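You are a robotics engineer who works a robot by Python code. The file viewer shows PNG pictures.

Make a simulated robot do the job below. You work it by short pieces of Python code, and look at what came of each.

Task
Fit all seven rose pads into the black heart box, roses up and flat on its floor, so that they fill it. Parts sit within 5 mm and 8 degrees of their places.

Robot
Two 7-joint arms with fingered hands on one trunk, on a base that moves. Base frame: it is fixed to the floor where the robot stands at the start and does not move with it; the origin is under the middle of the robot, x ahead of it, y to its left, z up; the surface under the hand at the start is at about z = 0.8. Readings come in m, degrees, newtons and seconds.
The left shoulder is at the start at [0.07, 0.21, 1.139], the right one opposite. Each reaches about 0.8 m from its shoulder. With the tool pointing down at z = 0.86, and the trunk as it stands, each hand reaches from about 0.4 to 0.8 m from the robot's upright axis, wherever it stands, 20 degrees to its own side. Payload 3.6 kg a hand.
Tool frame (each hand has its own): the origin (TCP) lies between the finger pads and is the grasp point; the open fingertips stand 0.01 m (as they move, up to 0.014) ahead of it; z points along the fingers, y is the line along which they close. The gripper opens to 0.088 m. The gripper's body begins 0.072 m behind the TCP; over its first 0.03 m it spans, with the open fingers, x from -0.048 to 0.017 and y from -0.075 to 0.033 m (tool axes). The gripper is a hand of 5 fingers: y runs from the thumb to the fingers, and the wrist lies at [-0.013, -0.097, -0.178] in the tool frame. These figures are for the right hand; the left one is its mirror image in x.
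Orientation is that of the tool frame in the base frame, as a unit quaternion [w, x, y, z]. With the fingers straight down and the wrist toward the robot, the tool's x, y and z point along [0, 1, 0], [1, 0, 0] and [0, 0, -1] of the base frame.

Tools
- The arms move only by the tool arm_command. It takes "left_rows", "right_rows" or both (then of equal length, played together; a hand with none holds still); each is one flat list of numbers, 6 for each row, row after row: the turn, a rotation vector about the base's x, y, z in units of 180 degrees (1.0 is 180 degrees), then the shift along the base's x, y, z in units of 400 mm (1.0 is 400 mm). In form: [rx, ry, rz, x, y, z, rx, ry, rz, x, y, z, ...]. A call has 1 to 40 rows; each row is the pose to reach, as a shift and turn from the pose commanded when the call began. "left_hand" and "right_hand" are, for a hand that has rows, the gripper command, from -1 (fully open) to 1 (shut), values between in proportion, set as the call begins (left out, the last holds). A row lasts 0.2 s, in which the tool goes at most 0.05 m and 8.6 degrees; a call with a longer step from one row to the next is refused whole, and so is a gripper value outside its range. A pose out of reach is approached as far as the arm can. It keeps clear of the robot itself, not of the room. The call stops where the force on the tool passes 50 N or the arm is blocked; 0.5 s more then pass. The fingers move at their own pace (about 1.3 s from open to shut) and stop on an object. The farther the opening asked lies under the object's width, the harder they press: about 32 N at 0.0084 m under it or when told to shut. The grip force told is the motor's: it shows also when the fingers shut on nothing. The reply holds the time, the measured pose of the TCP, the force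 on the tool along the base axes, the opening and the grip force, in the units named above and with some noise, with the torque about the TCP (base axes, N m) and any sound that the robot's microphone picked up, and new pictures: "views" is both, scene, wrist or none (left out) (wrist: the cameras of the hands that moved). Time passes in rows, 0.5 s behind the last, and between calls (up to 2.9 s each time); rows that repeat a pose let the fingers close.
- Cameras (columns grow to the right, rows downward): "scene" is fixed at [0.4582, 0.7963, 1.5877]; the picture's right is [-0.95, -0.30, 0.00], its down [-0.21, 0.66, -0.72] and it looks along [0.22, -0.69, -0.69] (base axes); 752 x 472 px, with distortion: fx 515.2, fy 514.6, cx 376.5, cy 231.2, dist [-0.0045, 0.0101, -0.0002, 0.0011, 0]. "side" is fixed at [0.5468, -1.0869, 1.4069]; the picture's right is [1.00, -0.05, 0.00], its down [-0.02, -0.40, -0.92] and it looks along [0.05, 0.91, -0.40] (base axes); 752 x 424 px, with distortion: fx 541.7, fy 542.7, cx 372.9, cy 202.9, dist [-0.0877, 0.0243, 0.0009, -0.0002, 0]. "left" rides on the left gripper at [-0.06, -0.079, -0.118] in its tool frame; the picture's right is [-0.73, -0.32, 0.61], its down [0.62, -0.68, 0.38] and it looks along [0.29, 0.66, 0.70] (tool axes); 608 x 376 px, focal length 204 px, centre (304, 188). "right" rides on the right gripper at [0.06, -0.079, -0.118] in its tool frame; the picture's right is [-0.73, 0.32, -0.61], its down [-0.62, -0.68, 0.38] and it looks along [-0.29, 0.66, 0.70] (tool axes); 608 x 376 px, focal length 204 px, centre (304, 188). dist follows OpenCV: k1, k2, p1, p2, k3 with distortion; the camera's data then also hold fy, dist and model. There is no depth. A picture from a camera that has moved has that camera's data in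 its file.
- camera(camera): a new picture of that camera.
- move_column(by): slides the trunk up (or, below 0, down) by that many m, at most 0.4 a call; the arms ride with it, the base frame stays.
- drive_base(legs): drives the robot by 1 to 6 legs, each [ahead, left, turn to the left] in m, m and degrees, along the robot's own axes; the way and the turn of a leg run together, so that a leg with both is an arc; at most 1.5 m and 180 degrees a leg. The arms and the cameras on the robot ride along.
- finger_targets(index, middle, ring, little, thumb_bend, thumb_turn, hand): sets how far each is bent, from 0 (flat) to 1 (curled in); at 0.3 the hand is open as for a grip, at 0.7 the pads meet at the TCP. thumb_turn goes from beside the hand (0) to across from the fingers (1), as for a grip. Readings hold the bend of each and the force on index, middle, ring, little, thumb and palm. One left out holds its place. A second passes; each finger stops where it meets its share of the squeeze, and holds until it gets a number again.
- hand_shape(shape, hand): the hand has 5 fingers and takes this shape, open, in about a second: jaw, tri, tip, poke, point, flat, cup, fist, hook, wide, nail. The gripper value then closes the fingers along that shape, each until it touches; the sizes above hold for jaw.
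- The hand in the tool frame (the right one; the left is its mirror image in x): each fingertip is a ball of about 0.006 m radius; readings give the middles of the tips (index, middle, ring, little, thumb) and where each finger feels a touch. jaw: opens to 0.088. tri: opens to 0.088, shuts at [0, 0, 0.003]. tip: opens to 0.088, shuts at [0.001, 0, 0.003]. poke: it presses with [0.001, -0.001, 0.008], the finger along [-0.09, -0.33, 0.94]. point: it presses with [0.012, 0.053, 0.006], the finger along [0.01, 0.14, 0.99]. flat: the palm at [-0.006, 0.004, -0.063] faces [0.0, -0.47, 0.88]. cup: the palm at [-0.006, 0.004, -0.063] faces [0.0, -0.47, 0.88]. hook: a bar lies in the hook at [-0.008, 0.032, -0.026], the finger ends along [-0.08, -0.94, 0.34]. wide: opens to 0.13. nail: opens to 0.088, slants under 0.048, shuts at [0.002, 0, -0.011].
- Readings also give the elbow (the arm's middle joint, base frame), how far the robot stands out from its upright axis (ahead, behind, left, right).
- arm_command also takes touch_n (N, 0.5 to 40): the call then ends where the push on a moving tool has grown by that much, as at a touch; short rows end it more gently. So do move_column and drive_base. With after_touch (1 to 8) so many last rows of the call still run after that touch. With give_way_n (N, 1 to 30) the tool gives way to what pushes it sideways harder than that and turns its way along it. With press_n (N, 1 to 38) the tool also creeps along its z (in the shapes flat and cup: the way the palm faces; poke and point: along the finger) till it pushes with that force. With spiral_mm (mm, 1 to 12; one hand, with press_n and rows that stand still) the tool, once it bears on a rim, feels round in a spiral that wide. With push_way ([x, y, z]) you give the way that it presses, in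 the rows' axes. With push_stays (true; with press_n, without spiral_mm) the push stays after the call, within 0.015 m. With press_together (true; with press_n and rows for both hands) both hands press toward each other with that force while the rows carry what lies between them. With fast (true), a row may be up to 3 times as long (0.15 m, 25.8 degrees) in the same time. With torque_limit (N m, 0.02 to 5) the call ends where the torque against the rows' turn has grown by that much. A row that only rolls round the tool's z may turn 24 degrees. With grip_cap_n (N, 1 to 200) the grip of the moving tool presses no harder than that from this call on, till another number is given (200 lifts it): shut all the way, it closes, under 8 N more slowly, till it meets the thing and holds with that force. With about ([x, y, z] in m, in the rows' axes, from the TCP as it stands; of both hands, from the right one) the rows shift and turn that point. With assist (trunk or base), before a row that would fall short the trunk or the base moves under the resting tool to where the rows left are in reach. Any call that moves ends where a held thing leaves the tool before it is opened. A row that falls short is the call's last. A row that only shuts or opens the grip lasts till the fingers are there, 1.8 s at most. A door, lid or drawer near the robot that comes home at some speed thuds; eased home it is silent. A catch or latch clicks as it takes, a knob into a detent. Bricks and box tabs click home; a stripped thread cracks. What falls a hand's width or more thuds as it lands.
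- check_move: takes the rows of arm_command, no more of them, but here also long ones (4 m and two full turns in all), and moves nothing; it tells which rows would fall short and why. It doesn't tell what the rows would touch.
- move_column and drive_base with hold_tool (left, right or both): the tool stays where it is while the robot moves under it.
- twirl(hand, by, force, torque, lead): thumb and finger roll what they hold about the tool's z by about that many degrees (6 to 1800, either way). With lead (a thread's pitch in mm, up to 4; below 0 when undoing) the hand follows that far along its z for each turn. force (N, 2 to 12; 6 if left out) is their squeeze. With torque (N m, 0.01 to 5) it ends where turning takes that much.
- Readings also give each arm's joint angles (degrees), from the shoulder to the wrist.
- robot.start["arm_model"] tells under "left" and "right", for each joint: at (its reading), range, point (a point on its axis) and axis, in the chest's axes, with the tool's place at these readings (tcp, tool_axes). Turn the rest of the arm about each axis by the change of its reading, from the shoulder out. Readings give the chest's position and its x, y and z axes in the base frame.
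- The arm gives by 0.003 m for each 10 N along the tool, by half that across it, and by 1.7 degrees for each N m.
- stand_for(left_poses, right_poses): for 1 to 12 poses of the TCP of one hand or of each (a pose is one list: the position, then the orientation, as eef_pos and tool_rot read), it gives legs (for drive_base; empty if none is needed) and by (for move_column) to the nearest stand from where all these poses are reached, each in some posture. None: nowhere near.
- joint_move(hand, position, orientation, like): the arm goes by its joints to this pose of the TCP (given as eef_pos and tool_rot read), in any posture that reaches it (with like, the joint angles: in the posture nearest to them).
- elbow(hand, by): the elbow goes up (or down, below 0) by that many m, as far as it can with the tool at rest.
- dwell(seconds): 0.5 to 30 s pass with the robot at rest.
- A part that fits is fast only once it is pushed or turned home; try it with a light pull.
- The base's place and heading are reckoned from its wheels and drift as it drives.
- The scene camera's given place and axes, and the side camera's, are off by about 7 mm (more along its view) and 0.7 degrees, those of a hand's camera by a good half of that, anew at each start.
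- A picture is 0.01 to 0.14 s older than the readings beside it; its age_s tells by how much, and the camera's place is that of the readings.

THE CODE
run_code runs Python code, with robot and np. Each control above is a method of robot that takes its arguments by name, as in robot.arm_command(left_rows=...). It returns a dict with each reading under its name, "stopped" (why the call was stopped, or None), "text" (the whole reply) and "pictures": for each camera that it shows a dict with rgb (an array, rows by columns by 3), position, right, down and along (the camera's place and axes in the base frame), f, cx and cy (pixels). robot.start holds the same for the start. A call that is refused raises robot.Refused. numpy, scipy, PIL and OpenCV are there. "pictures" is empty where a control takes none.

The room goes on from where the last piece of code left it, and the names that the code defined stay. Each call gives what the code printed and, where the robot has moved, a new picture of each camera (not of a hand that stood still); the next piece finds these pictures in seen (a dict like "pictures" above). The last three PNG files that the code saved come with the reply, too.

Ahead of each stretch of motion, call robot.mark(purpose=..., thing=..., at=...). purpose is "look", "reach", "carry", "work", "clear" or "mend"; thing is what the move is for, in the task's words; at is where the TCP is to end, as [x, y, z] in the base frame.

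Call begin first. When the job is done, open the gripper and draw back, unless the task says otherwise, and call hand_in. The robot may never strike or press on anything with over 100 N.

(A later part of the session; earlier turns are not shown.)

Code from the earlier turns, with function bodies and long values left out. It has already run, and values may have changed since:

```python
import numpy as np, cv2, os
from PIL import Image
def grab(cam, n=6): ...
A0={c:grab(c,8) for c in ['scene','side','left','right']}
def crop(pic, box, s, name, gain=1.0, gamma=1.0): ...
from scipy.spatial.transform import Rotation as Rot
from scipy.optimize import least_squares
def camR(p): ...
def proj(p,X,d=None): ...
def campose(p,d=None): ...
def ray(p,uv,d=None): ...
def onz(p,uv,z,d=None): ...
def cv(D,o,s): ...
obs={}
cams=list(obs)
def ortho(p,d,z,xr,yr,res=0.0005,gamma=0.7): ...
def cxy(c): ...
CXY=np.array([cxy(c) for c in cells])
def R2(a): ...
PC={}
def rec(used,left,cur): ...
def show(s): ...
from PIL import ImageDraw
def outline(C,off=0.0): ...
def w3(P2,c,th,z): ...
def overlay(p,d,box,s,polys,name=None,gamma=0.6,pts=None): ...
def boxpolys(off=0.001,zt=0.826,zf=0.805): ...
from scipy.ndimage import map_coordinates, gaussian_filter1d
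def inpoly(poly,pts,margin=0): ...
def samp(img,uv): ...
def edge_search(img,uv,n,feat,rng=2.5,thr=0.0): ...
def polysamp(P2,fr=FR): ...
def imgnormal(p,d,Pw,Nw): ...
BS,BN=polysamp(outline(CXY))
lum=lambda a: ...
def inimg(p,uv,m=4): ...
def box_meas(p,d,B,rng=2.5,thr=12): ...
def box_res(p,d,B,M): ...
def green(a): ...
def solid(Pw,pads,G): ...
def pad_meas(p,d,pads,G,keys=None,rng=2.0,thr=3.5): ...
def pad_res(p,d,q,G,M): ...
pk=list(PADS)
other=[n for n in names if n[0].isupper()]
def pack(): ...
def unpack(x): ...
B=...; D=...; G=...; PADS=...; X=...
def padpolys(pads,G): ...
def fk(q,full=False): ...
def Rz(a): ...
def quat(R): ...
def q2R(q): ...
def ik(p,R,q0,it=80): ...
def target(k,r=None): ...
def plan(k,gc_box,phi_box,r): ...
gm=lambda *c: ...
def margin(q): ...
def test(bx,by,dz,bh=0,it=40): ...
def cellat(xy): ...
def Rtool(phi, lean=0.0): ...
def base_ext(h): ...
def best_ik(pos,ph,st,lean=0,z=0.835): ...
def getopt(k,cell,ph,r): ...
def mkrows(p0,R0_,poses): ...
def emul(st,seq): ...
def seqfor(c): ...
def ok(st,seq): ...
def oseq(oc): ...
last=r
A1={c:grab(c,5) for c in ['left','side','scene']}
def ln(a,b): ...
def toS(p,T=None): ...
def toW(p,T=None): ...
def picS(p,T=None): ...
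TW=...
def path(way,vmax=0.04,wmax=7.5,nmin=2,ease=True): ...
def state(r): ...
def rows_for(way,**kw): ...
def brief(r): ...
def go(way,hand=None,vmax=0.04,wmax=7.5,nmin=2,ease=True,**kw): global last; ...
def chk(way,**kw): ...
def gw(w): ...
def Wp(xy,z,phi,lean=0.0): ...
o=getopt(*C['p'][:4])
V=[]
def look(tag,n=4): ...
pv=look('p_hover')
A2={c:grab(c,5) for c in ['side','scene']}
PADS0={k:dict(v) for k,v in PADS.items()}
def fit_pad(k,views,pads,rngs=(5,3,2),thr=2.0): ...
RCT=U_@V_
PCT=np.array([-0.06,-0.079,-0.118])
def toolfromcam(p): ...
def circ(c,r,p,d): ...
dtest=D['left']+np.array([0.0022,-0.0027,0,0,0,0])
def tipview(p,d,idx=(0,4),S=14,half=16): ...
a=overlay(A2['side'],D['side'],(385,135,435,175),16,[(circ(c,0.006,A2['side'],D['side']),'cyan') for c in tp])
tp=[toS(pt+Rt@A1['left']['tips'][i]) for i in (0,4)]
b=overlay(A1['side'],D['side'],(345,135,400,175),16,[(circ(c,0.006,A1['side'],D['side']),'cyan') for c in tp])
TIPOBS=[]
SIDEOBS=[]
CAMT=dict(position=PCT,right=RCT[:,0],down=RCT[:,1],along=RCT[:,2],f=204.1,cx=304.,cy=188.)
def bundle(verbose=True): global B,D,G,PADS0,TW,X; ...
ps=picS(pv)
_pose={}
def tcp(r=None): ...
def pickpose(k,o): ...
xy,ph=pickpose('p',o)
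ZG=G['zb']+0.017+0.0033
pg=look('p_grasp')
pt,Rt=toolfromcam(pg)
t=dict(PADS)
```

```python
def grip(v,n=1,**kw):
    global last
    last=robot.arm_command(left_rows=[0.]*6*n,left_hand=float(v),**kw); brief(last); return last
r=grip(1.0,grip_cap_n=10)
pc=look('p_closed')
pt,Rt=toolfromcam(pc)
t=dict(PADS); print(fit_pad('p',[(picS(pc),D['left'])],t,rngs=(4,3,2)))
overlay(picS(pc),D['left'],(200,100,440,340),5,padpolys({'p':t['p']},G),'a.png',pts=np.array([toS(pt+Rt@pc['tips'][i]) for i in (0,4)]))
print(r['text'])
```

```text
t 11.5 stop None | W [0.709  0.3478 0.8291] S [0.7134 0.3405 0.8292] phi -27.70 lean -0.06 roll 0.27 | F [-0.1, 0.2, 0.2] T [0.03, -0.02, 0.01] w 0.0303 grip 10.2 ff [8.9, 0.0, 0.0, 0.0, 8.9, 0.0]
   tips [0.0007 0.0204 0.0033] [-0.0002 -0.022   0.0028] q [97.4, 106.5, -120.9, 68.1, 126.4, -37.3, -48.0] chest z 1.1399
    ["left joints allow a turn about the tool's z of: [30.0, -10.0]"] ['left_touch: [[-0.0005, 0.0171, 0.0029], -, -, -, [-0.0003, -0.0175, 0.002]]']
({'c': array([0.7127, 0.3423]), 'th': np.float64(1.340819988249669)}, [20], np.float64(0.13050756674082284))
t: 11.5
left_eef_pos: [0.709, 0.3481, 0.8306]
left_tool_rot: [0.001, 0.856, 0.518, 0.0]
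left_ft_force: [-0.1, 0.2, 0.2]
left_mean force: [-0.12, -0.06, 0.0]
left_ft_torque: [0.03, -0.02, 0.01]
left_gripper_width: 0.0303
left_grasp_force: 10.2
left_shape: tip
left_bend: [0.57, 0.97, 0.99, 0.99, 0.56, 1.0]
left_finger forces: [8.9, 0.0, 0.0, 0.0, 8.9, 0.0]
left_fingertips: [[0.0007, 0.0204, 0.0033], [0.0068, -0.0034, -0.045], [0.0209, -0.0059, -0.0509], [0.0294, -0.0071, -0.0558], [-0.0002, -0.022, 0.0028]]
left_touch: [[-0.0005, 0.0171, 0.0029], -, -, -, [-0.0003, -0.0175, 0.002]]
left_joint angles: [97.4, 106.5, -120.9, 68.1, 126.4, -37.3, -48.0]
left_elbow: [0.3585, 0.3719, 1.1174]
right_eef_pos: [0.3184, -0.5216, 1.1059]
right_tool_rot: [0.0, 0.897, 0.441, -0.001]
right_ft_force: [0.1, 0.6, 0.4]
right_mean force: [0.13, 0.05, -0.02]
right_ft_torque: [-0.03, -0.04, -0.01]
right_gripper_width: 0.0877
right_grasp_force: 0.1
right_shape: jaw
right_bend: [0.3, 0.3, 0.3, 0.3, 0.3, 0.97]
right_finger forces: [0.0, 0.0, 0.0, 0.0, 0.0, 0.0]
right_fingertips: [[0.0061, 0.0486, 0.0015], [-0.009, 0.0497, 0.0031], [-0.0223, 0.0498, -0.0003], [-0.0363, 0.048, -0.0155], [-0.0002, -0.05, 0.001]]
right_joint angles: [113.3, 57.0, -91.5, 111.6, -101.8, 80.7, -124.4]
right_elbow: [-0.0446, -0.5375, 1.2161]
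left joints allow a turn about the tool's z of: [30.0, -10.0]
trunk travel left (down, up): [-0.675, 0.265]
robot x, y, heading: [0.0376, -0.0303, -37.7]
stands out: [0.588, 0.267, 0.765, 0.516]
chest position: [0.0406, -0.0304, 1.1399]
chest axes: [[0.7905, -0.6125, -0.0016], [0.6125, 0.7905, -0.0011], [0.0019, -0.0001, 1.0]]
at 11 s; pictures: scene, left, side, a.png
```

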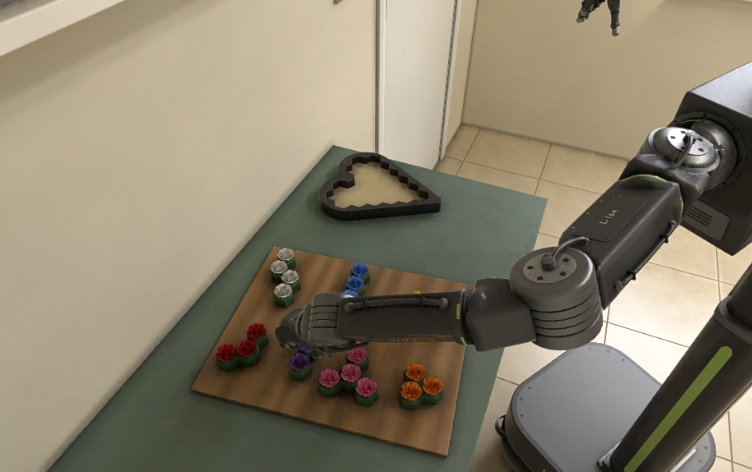

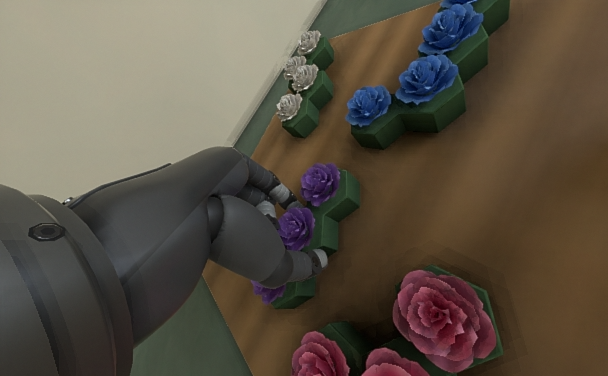

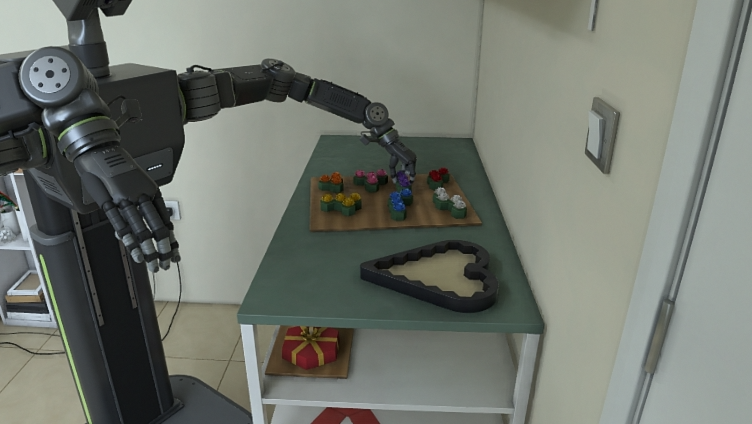

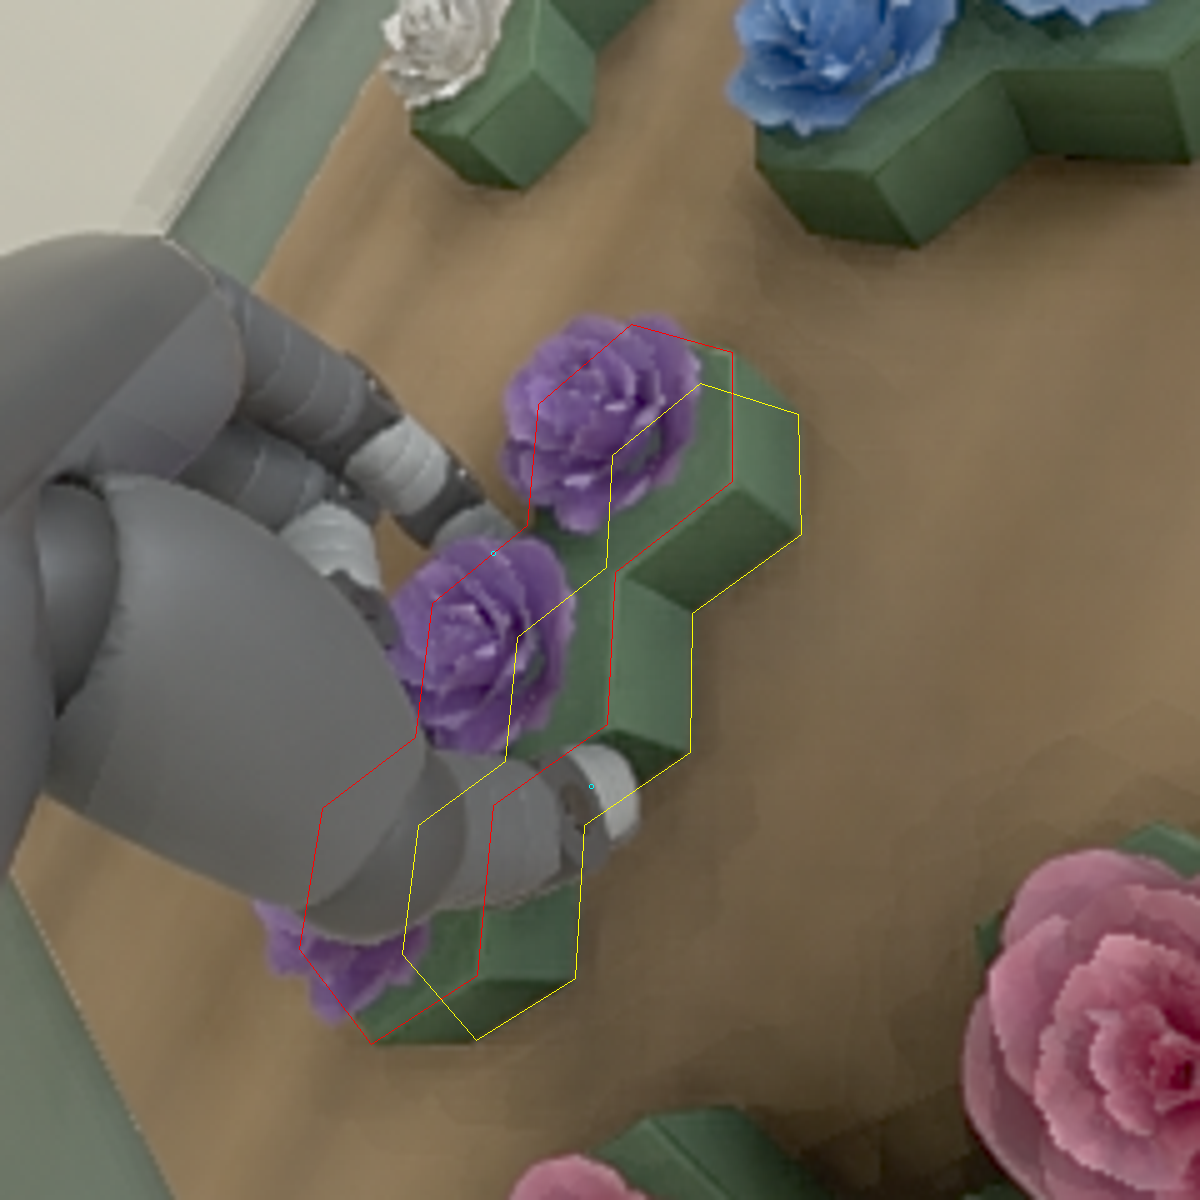

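```python
pg.update(pads={k:'0' for k in 'wb'},box=False)
bundle()
for k in pk:
    if k!='p': PADS[k]=dict(PADS0[k])
def Sp(v):
    p,R=toolfromcam(v); return toS(p),Rz(TW[3])@R
def inhand_from_board(k,v,dv=0):
    t=dict(PADS); q=fit_pad(k,[(picS(v),D['left']+dv)],t,rngs=(5,3,2,2)); print(q); p,R=Sp(v)
    Hh=dict(t=R.T@(np.r_[t[k]['c'],G['zb']]-p),R=R.T@Rz(t[k]['th']))
    print('grip point in tool',Hh['t']+Hh['R']@np.r_[o['gl'],0]); return Hh
HH=inhand_from_board('p',pc,pg['dv'])
def goal(k,o,bias=(0,0)):
    cb,_=target(k); return B['c']+R2(B['th'])@(cb+np.array(bias)),B['th']+o['r']
def tool_for(Hh,c,th,zbot,lean=None):
    """tool pose (robot frame) that puts the pad at c, th with its underside at zbot"""
    R=Rz(th)@Hh['R'].T; y=R[:,1]; phi=np.degrees(np.arctan2(y[1],y[0])); Lm=Rtool(phi).T@R; le=np.degrees(np.arctan2(Lm[0,2],Lm[0,0]))
    if lean is not None: le=lean
    R=Rtool(phi,le); p=np.r_[c,zbot]-R@Hh['t']
    return (toW(p),phi-TW[3],le)
c,th=goal('p',o)
hov=tool_for(HH,c,th,B['zt']+0.010); print(hov)
s0=state(last)
def up(w,dz): return (w[0]+[0,0,dz],w[1],w[2])
def carry_way(s0,hov,ztop=0.905,zl=0.885):
    a=(np.r_[s0[0][:2],zl],s0[1],s0[2]); 
    def mid(f,z): return (np.r_[s0[0][:2]*(1-f)+hov[0][:2]*f,z],s0[1]*(1-f)+hov[1]*f,s0[2]*(1-f)+hov[2]*f)
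    return [mid(0,s0[0][2]+0.03),mid(0.04,zl),mid(0.2,ztop),mid(0.8,ztop),mid(0.97,(hov[0][2]+ztop)/2+0.003),hov]
way=carry_way(s0,hov)
if chk(way,vmax=0.036):
    robot.mark(purpose='carry',thing='purple rose pad',at=[float(x) for x in tool_for(HH,c,th,B['zf']+0.008)[0]])
    r=go(way,vmax=0.036)
    ph_=look('p_boxhover')
    def heldpolys(k,Hh,v):
        p,R=Sp(v); O=outline(PC[k]['L'],G['off'])
        return [((np.c_[O,np.full(len(O),z)]@Hh['R'].T+Hh['t'])@R.T+p,col) for z,col in ((0,'yellow'),(G['h'],'red'))]
    def boxp(): return [(w3(outline(CXY,B['off']),B['c'],B['th'],B['zt']),'cyan'),(w3(outline(CXY,B['off']),B['c'],B['th'],B['zf']),'blue')]
    overlay(picS(ph_),D['left'],(150,0,608,376),3,heldpolys('p',HH,ph_)+boxp(),'a.png')
```

```text
cost 116.89729429586563 TW [ 0.0011 -0.0071  0.0001 -0.7319] Dleft [ 0.0025 -0.0026  0.0011] [-0.224  -0.2649  0.0841]
{'c': array([ 0.6239, -0.1174]), 'th': np.float64(-4.994326315239794), 'off': np.float64(0.00030704745332425245), 'zt': np.float64(0.8294502790498566), 'zf': np.float64(0.8103055324798639)} {'zb': np.float64(0.8099073836737422), 'off': np.float64(-0.0007249813113873661), 'zr': np.float64(0.8399685811043573), 'h': 0.022}
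   start [-0.2409 -0.1953 -0.1287] [ 0.0117 -0.0343  0.0024]
   p_hover [ 0.0475 -0.1593  0.3695] [ 0.0127 -0.0071  0.0003]
   p_grasp [-0.0267  0.2957 -0.1047] [-0.0159  0.      0.0024]
({'c': array([0.7123, 0.3427]), 'th': np.float64(1.2830576501671656)}, [20], np.float64(0.14526978058659992))
grip point in tool [ 0.0014 -0.0019  0.0193]
(array([ 0.6564, -0.0975,  0.8586]), np.float64(-93.97643483528113), np.float64(-0.06394488524207034))
17 every row is in reach
t 15.6 stop None | W [ 0.657  -0.0983  0.8598] S [ 0.6556 -0.1048  0.86  ] phi -94.03 lean -0.17 roll -0.05 | F [0.5, -0.3, 0.9] T [0.0, -0.01, 0.02] w 0.0296 grip 10.1 ff [9.1, 0.0, 0.0, 0.0, 9.0, 0.0]
   tips [0.0007 0.0204 0.0033] [-0.0004 -0.0217  0.0033] q [82.5, 67.3, -98.6, 87.2, 116.8, -46.8, -50.8] chest z 1.1417
    ["left joints allow a turn about the tool's z of: [50.0, -160.0]"] ['left_touch: [[-0.0001, 0.0168, 0.0028], -, -, -, [0.0009, -0.0176, 0.0029]]']
at 16 s; pictures: scene, left, side, a.png
```

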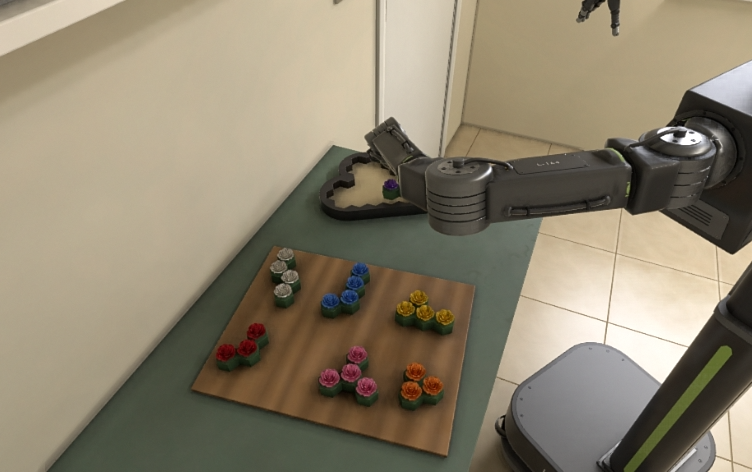

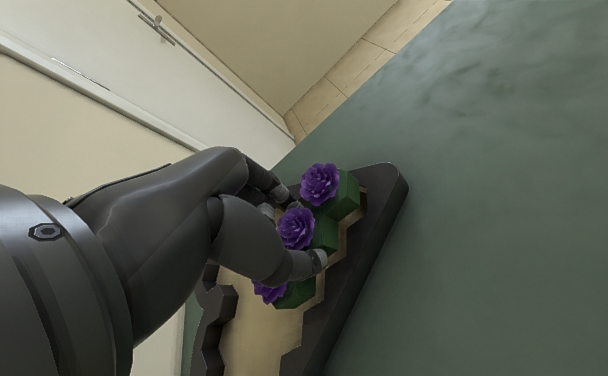

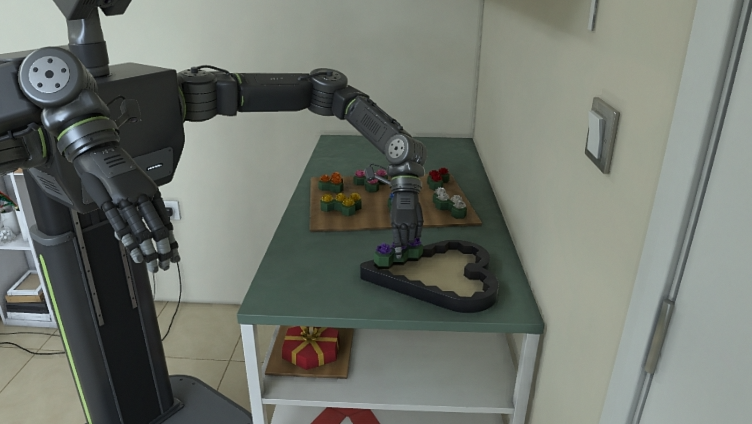

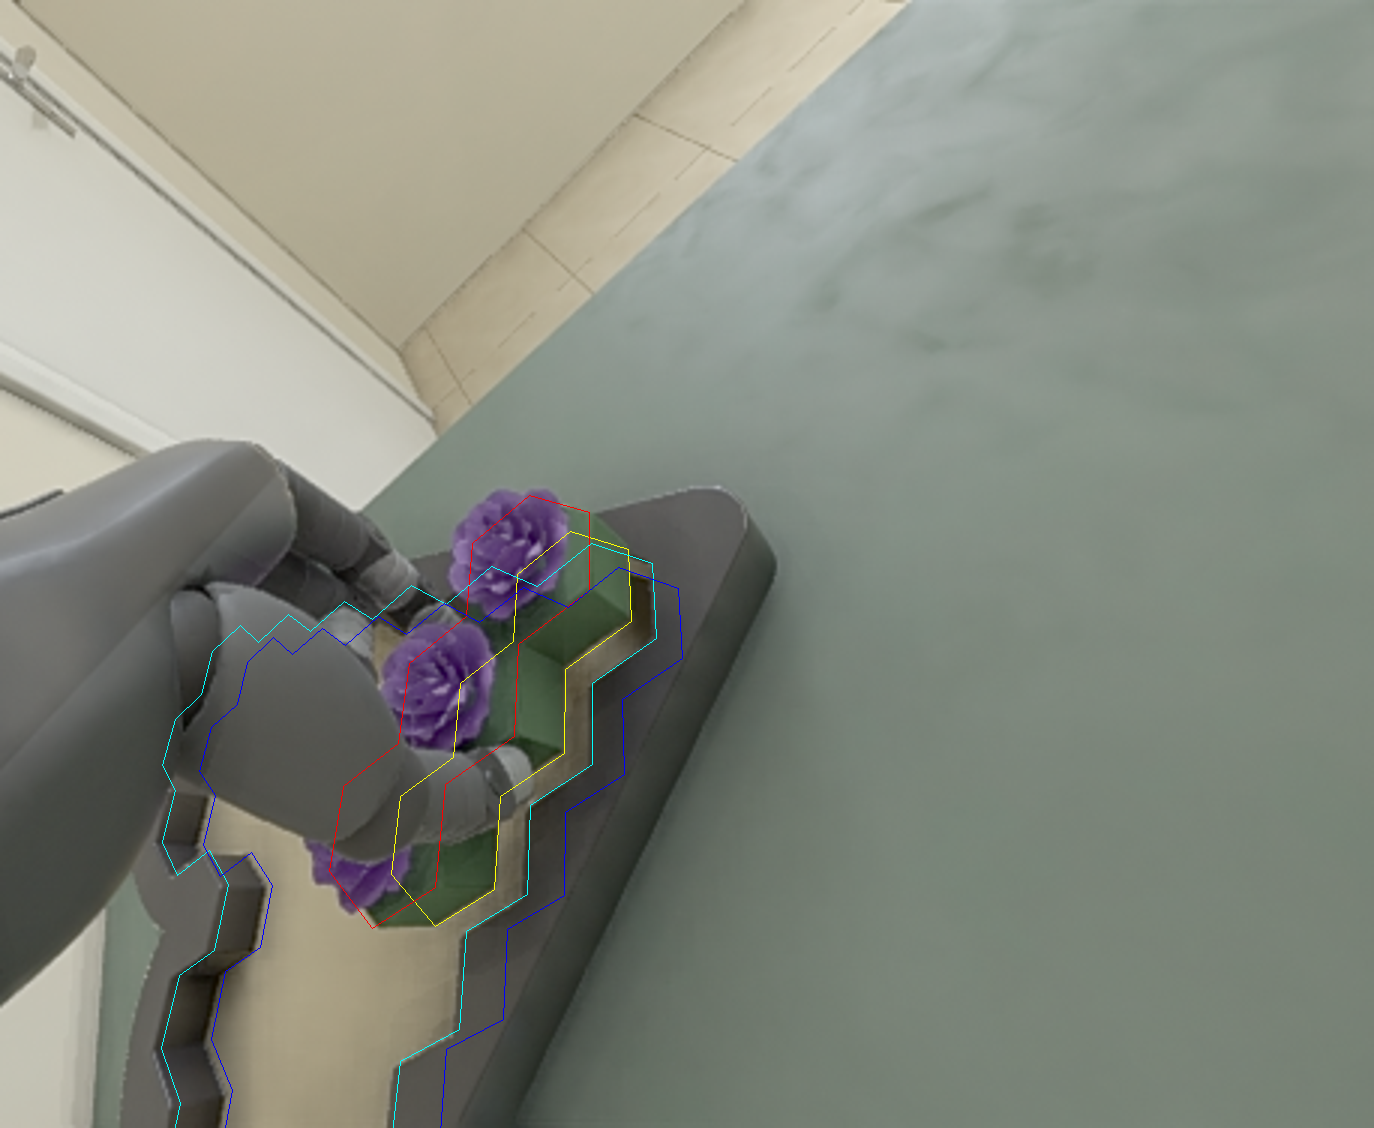

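```python
HANDPOLY=np.array([(0,165),(100,170),(210,140),(250,145),(285,170),(285,235),(295,250),(300,300),(265,298),(215,275),(150,350),(138,376),(0,376)],np.int32)
def occl_mask(v,k=None,Hh=None,grow=3):
    m=np.zeros((376,608),np.uint8); cv2.fillPoly(m,[HANDPOLY],1)
    ti,tt=v['tips'][0],v['tips'][4]
    for a,b,r in [(ti,np.array([0,0.030,-0.03]),0.009),(tt,np.array([0,-0.032,-0.04]),0.012)]:
        for f in np.linspace(0,1,6):
            cv2.fillConvexPoly(m,proj(CAMT,circ(a*(1-f)+b*f,r,CAMT,D['left']),D['left']).round().astype(np.int32),1)
    if k:
        for c in PC[k]['L']:
            t=np.radians(np.arange(0,360,60)); P=np.r_[np.c_[c[0]+0.0205*np.cos(t),c[1]+0.0205*np.sin(t),0*t],np.c_[c[0]+0.0205*np.cos(t),c[1]+0.0205*np.sin(t),0*t+0.032],np.c_[c[0]+0.012*np.cos(t),c[1]+0.012*np.sin(t),0*t+0.04]]
            cv2.fillConvexPoly(m,cv2.convexHull(proj(CAMT,P@Hh['R'].T+Hh['t'],D['left']).round().astype(np.int32)),1)
    return cv2.dilate(m,np.ones((2*grow+1,2*grow+1),np.uint8))
def free(m,uv): return m[np.clip(uv[:,1].astype(int),0,375),np.clip(uv[:,0].astype(int),0,607)]==0
PLACED={}
def box_meas2(v,d,Bq,m,rng):
    q=picS(v); M=box_meas(q,d,Bq,rng,8); M=M[free(m,M[:,2:4])]
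    if PLACED and len(M):
        c,_=campose(q,d); i=M[:,0].astype(int); Pw=w3(BS[i]+BN[i]*(Bq['off']-0.002),Bq['c'],Bq['th'],0); Pw[:,2]=np.where(M[:,1]>0,Bq['zt'],Bq['zf'])
        u=c-Pw; u/=np.linalg.norm(u,axis=1)[:,None]; st=np.arange(-0.04,0.09,0.002)
        M=M[~solid(Pw[:,None]+st[None,:,None]*u[:,None],PLACED,dict(G,off=0.001)).any(1)]
    return M
def fit_box(v,m,rngs=(3,2)):
    Bq=dict(B)
    for rng in rngs:
        M=box_meas2(v,D['left'],Bq,m,rng)
        f=lambda x:np.r_[box_res(picS(v),D['left'],dict(B,c=x[:2],th=x[2]),M)/0.3,(x[2]-B['th'])/0.2,(x[:2]-B['c'])/0.003]
        s=least_squares(f,np.r_[Bq['c'],Bq['th']],loss='soft_l1',x_scale=[1e-3,1e-3,1]); Bq=dict(B,c=s.x[:2],th=s.x[2])
    return Bq,M,np.median(np.abs(s.fun))*0.3
m=occl_mask(ph_,'p',HH); Bq,M,e=fit_box(ph_,m); print(Bq['c']-B['c'],Bq['th']-B['th'],len(M),e)
def padnow(Hh,v):
    p,R=Sp(v); Rp=R@Hh['R']; return p+R@Hh['t'],np.degrees(np.arctan2(Rp[1,0],Rp[0,0])),np.degrees(Rp[:2,2])
pp,tt,tilt=padnow(HH,ph_); print('pad',pp,tt,tilt,'goal',goal('p',o))
t={'p':dict(c=pp[:2],th=tt,z=pp[2])}; print(fit_pad('p',[(picS(ph_),D['left'])],t,rngs=(2,2),thr=1.5))
def side_by(k,Hh,v1,v2,box=(230,130,400,330),S=5,name='b.png'):
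    Image.fromarray(np.hstack([np.array(overlay(picS(v),D['left'],box,S,heldpolys(k,Hh,v),gamma=0.5)) for v in (v1,v2)])).save(name)
side_by('p',HH,pc,ph_)
sv=grab('side',5); overlay(sv,D['side'],(355,225,445,290),14,heldpolys('p',HH,ph_)+boxp()[:1],'c.png')
ph_.update(pads={},box=True,MB=M,MP={}); bundle()
```

```text
[0.0023 0.0001] 0.007628265568353498 33 0.31728867346016637
pad [ 0.657  -0.103   0.8407] -65.0463031008859 [ 0.0814 -0.325 ] goal (array([ 0.6566, -0.1022]), np.float64(-64.99432631523979))
({'c': array([ 0.6568, -0.1036]), 'th': np.float64(-64.5910429669462), 'z': np.float64(0.8406641795466239)}, [20], np.float64(0.25217756018084836))
cost 123.77173854827899 TW [ 0.0011 -0.0071  0.0001 -0.7428] Dleft [ 0.0025 -0.0025  0.0015] [-0.1857 -0.2585  0.0134]
{'c': array([ 0.6244, -0.1172]), 'th': np.float64(-4.980423406580129), 'off': np.float64(0.0001937008215585901), 'zt': np.float64(0.8297552985615093), 'zf': np.float64(0.8108416956075397)} {'zb': np.float64(0.8100519087871885), 'off': np.float64(-0.0007610544609738079), 'zr': np.float64(0.8401189009562949), 'h': 0.022}
   start [-0.549  -0.1071 -0.1842] [-0.0075 -0.0973  0.0137]
   p_hover [-0.0157 -0.202   0.2705] [ 0.0152 -0.0129  0.    ]
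   p_grasp [-0.1119  0.1692 -0.1828] [-0.0097 -0.0058 -0.0027]
   p_boxhover [ 0.5518 -0.0466  0.5004] [ 0.0355  0.0404 -0.0398]
at 16 s; pictures: b.png, c.png
```

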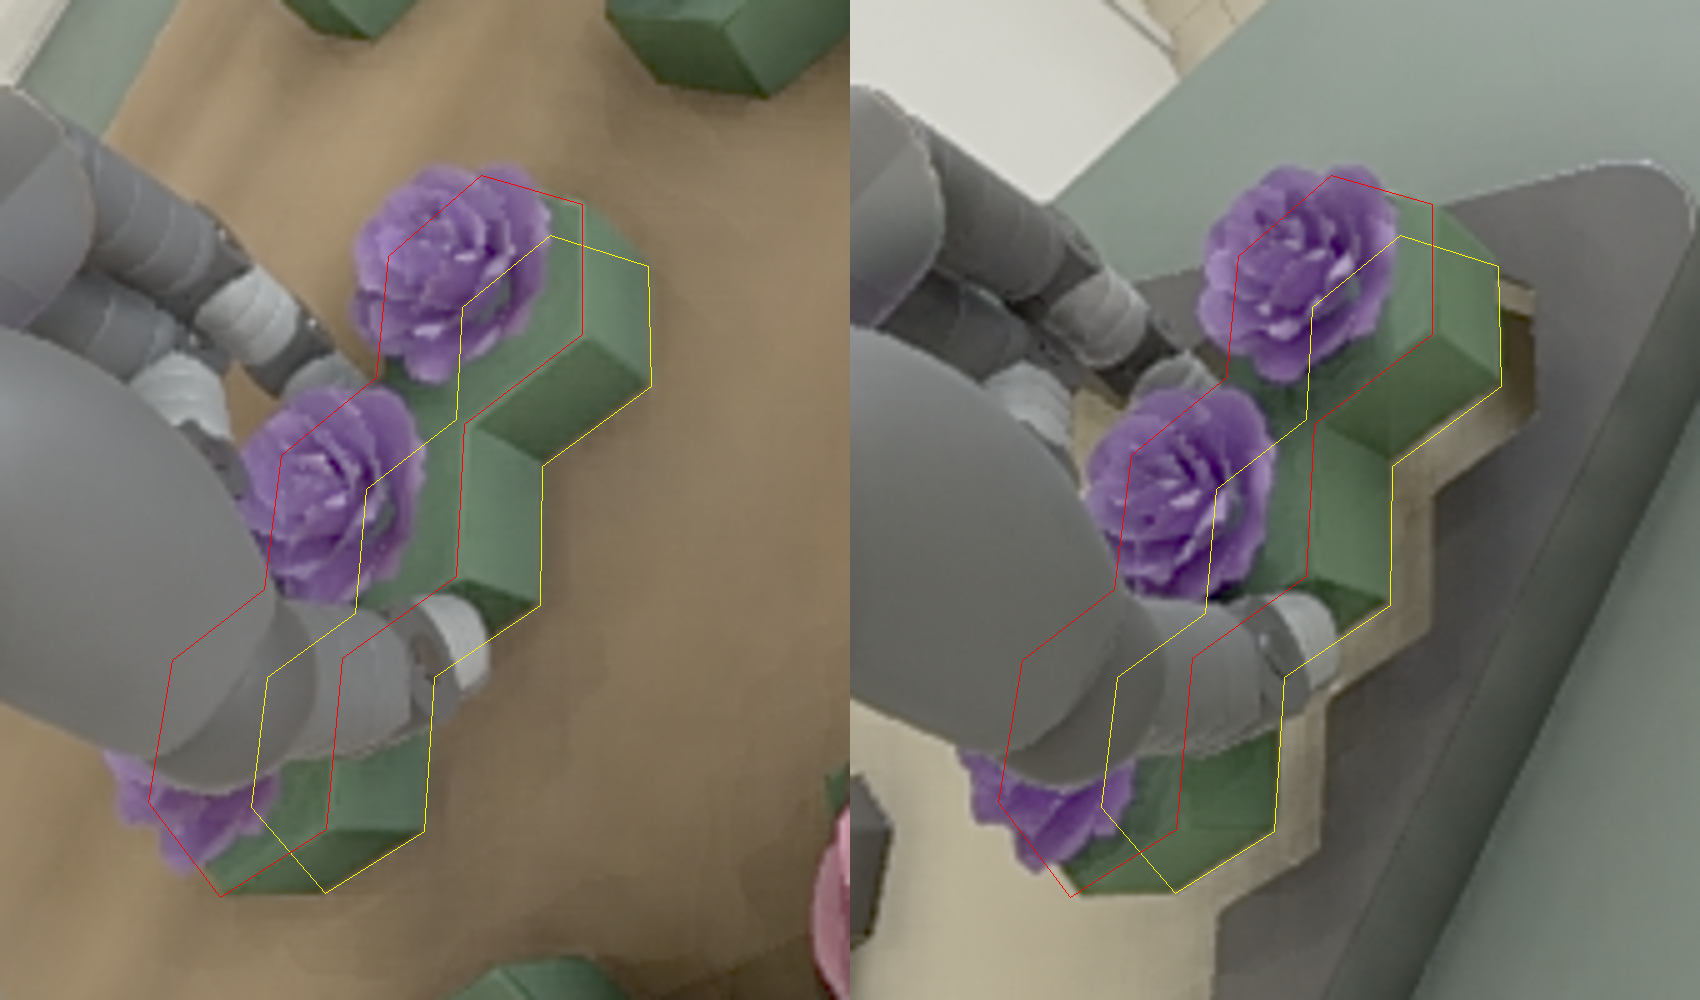

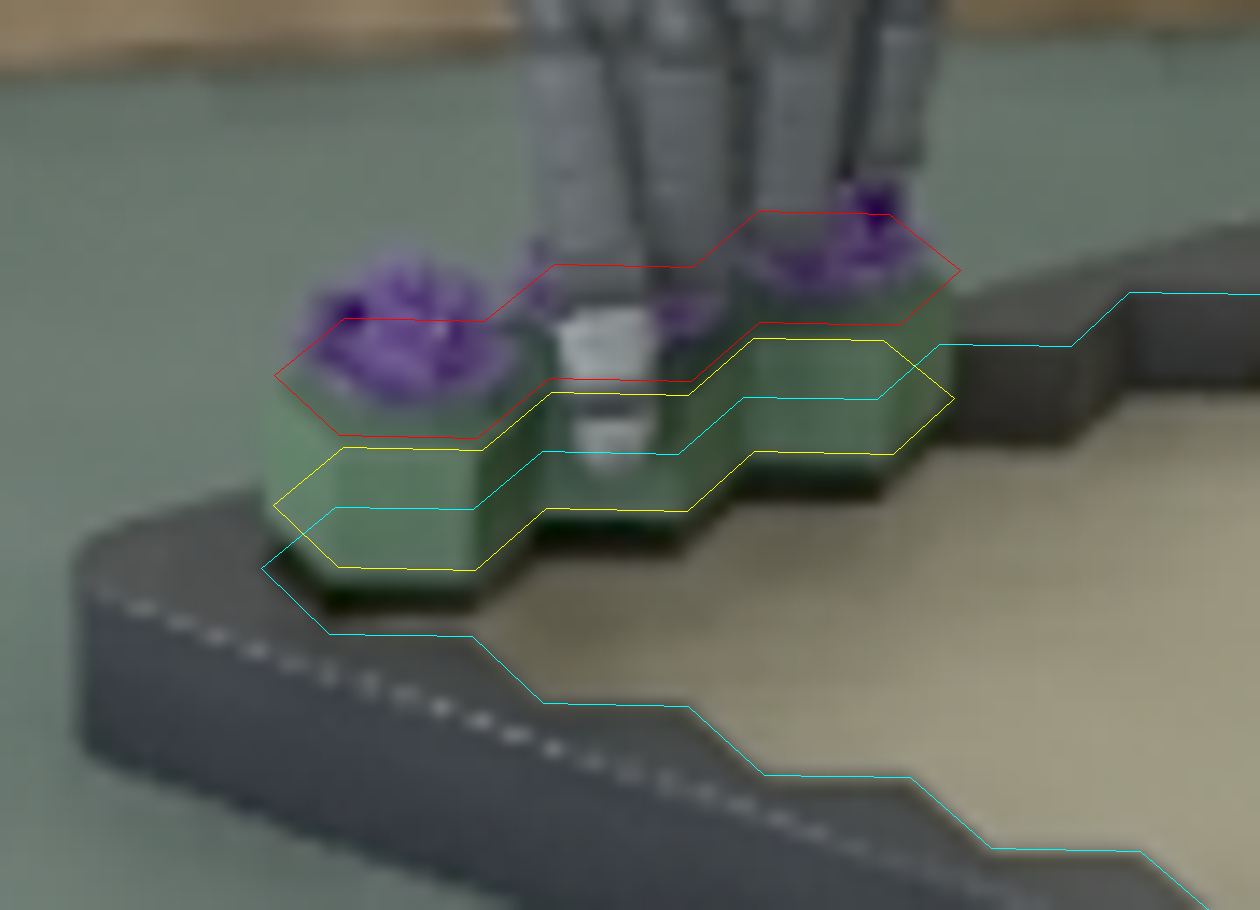

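```python
NS=np.array([[np.cos(np.radians(a)),np.sin(np.radians(a))] for a in (30,90,150)])
class Obj:
    def __init__(s,kind,C):
        s.kind=kind; s.C=C; O=outline(C); O1=outline(C,1.0)-O; s.O=O; s.O1=O1
        S,N=polysamp(O,[0.2,0.4,0.6,0.8]); T=np.c_[-N[:,1],N[:,0],0*N[:,0]]; rows=[]
        for lev in (0,1): rows.append(np.c_[S,N,np.full(len(S),lev),T])
        for lev in (0.25,0.5,0.75): rows.append(np.c_[O,O1,np.full(len(O),lev),np.tile([0,0,1],(len(O),1))])
        s.E=np.vstack(rows)
        s.res=0.00025; s.lo=O.min(0)-0.03; n=((O.max(0)+0.03-s.lo)/s.res).astype(int)
        im=np.zeros((n[1],n[0]),np.uint8); cv2.fillPoly(im,[np.round((O-s.lo)/s.res*16).astype(np.int32)],1,shift=4)
        s.sd=(cv2.distanceTransform(1-im,cv2.DIST_L2,5)-cv2.distanceTransform(im,cv2.DIST_L2,5))*s.res
        yy,xx=np.mgrid[:n[1],:n[0]]; g=np.stack([xx,yy],-1)*s.res+s.lo
        s.rd=np.min([np.linalg.norm(g-c,axis=-1) for c in C],0)
    def pts(s,idx,off,h): E=s.E[idx]; return np.c_[E[:,:2]+E[:,2:4]*off,E[:,4]*h]
    def inside(s,L,off,h,shr=0.0004):
        ij=np.round((L[...,:2]-s.lo)/s.res).astype(int); ok=(ij[...,0]>=0)&(ij[...,1]>=0)&(ij[...,0]<s.sd.shape[1])&(ij[...,1]<s.sd.shape[0])
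        i=np.clip(ij[...,1],0,s.sd.shape[0]-1); j=np.clip(ij[...,0],0,s.sd.shape[1]-1); sd=s.sd[i,j]; z=L[...,2]
        if s.kind=='box': return ok&(sd>off+shr)&(sd<0.02)&(z<h-shr)
        rd=s.rd[i,j]
        return ok&(((sd<off-shr)&(z>shr)&(z<h-shr))|((z>h+0.002)&(z<h+0.013)&(rd<0.0172))|((z>h)&(z<h+0.019)&(rd<0.012)))
OB={k:Obj('pad',PC[k]['L']) for k in PC}; OB['box']=Obj('box',CXY)
GE=dict(poff=-0.00075,ph=0.022,boff=0.0003,bh=0.019)
def dims(k,g=None):
    g=g or GE; return (g['boff'],g['bh']) if k=='box' else (g['poff'],g['ph'])
def visible(c,Pw,scene,shr=0.0004):
    u=c-Pw; u/=np.linalg.norm(u,axis=1)[:,None]; st=np.arange(0.0015,0.1,0.001); Q=Pw[:,None]+st[None,:,None]*u[:,None]; hit=np.zeros(len(Pw),bool)
    for k,(t,R) in scene.items(): hit|=OB[k].inside((Q-t)@R,*dims(k),shr).any(1)
    return ~hit
def measure(p,d,scene,keys,mask=None,rng=2.0,thr=0.035,sep=2.5):
    """edge points of the objects in keys; scene: {name:(t,R)} in the picture's frame"""
    c,_=campose(p,d); lin=(np.clip(p['rgb'],1,255)/255)**2.2; cand={}
    for k,(t,R) in scene.items():
        E=OB[k].E; Pw=OB[k].pts(slice(None),*dims(k))@R.T+t; Tw=E[:,5:8]@R.T
        ok=((Pw-c)@campose(p,d)[1][:,2]>0.03); uv=proj(p,Pw,d); tt=proj(p,Pw+Tw*1e-3,d)-uv; ln=np.linalg.norm(tt,axis=1); n=np.c_[tt[:,1],-tt[:,0]]/ln[:,None]
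        ok&=inimg(p,uv,5); ii=np.where(ok)[0]; ok[ii]=visible(c,Pw[ii],scene)
        cand[k]=(np.where(ok)[0],uv,n,ln)
    allu=np.vstack([v[1][v[0]] for v in cand.values()]); alln=np.vstack([v[2][v[0]] for v in cand.values()]); out={}
    for k in keys:
        idx,uv,n,ln=cand[k]; idx=idx[ln[idx]>0.25*p['f']/204*0.15/np.linalg.norm(scene[k][0]-c)]
        if mask is not None: idx=idx[free(mask,uv[idx])]
        if not len(idx): out[k]=np.zeros((0,6)); continue
        u=uv[idx]; nn=n[idx]; dd=allu[None]-u[:,None]; a=np.abs((dd*nn[:,None]).sum(-1)); b=np.abs(dd[...,0]*nn[:,None,1]-dd[...,1]*nn[:,None,0])
        amb=((a>0.3)&(a<sep)&(b<3)&(np.abs(nn@alln.T)>0.8)).any(1)
        ts=np.arange(-rng-2,rng+2.01,0.1); tg=np.c_[-nn[:,1],nn[:,0]]
        f=np.mean([samp(lin,u[:,None]+ts[None,:,None]*nn[:,None]+s_*tg[:,None]) for s_ in (-0.8,0,0.8)],0)
        g=np.linalg.norm(gaussian_filter1d(f,5,axis=1,order=1,mode='nearest')*10,axis=-1)
        w=np.abs(ts)<=rng; i=np.where(w[None],g,-1).argmax(1); st=g[np.arange(len(i)),i]/(np.linalg.norm(f[:,w].mean(1),axis=1)+0.01)
        ok=(np.abs(ts[i])<rng-0.15)&(st>thr)&~amb
        out[k]=np.c_[idx,u+ts[i][:,None]*nn,nn,st][ok]
    return out
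def eres(p,d,k,t,R,M,g=None):
    if not len(M): return np.zeros(0)
    Pw=OB[k].pts(M[:,0].astype(int),*dims(k,g))@R.T+t
    return ((proj(p,Pw,d)-M[:,1:3])*M[:,3:5]).sum(1)*np.clip(M[:,5]/0.2,0.4,1)
def flat(c,th,z): return (np.r_[c,z],Rz(th))
def heldS(Hh,v):
    p,R=Sp(v); return (p+R@Hh['t'],R@Hh['R'])
def showM(p,d,scene,Ms,box,S,name=None):
    im=crop(p,box,S,None,gamma=0.5); dr=ImageDraw.Draw(im)
    for k,M in Ms.items():
        t,R=scene[k]; uv=(proj(p,OB[k].pts(M[:,0].astype(int),*dims(k))@R.T+t,d)-box[:2])*S if len(M) else []
        for a,b in zip(uv,(M[:,1:3]-box[:2])*S): dr.ellipse([a[0]-2,a[1]-2,a[0]+2,a[1]+2],fill='red'); dr.ellipse([b[0]-1,b[1]-1,b[0]+1,b[1]+1],fill='yellow')
    if name: im.save(name)
    return im
def fit_objs(v,scene,keys,prior,rngs=(3,2,1.5),freeg=False,mask=None):
    """each object in keys gets its own 6-dof correction in this view; prior[k]=(sig_xyz, sig_rot deg) about the given pose"""
    p=picS(v); d=D['left']; mask=occl_mask(v,grow=2) if mask is None else mask; x=np.zeros(6*len(keys)); g=dict(GE)
    def sc(x):
        s=dict(scene)
        for i,k in enumerate(keys): e=x[6*i:6*i+6]; s[k]=(scene[k][0]+e[:3]/1000,Rot.from_rotvec(np.radians(e[3:])).as_matrix()@scene[k][1])
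        return s
    for rng in rngs:
        Ms=measure(p,d,sc(x),keys,mask,rng)
        def f(x):
            s=sc(x); return np.concatenate([eres(p,d,k,*s[k],Ms[k])/0.25 for k in keys]+[x[6*i:6*i+6]/np.array(prior[k]) for i,k in enumerate(keys)])
        s=least_squares(f,x,loss='cauchy',f_scale=1.5); x=s.x
    cov=np.linalg.inv(s.jac.T@s.jac)
    for i,k in enumerate(keys): print('  ',k,len(Ms[k]),'d',x[6*i:6*i+6].round(2),'sd',np.sqrt(np.diag(cov))[6*i:6*i+6].round(2),'med px %.2f'%(np.median(np.abs(eres(p,d,k,*sc(x)[k],Ms[k]))) if len(Ms[k]) else -1))
    return sc(x),Ms
PRB=[3,3,2,0.15,0.15,0.3]; PRP=[3,3,2,0.3,0.3,1]
scn={'box':flat(B['c'],B['th'],B['zt']-GE['bh']),'p':heldS(HH,ph_)}
s1,M1=fit_objs(ph_,scn,['box','p'],{'box':PRB,'p':PRP})
showM(picS(ph_),D['left'],s1,M1,(180,140,430,376),5,'a.png')
scn={k:flat(PADS0[k]['c'],PADS0[k]['th'],G['zb']) for k in 'wbk'}; scn['p']=heldS(HH,pc)
s2,M2=fit_objs(pc,scn,list('wbp'),{k:PRP for k in 'wbp'})
showM(picS(pc),D['left'],s2,M2,(230,0,530,330),4,'b.png')
```

```text
box 88 d [ 0.06  0.38  1.57  0.02  0.13 -0.15] sd [0.12 0.14 0.25 0.11 0.07 0.05] med px 0.23
   p 41 d [-0.63 -0.05  0.98 -0.24 -0.19  0.29] sd [0.11 0.16 0.33 0.32 0.29 0.19] med px 0.20
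   w 69 d [ 1.88 -1.2  -1.59 -0.13 -1.37 -0.3 ] sd [0.54 0.38 0.4  0.21 0.41 0.2 ] med px 0.26
   b 68 d [ 0.6  -0.82 -1.31 -0.75 -0.98  0.02] sd [0.1  0.21 0.22 0.16 0.26 0.13] med px 0.31
   p 41 d [-0.19 -0.47  0.69 -0.55  0.27  0.04] sd [0.15 0.09 0.31 0.33 0.3  0.19] med px 0.17
at 16 s; pictures: a.png, b.png
```

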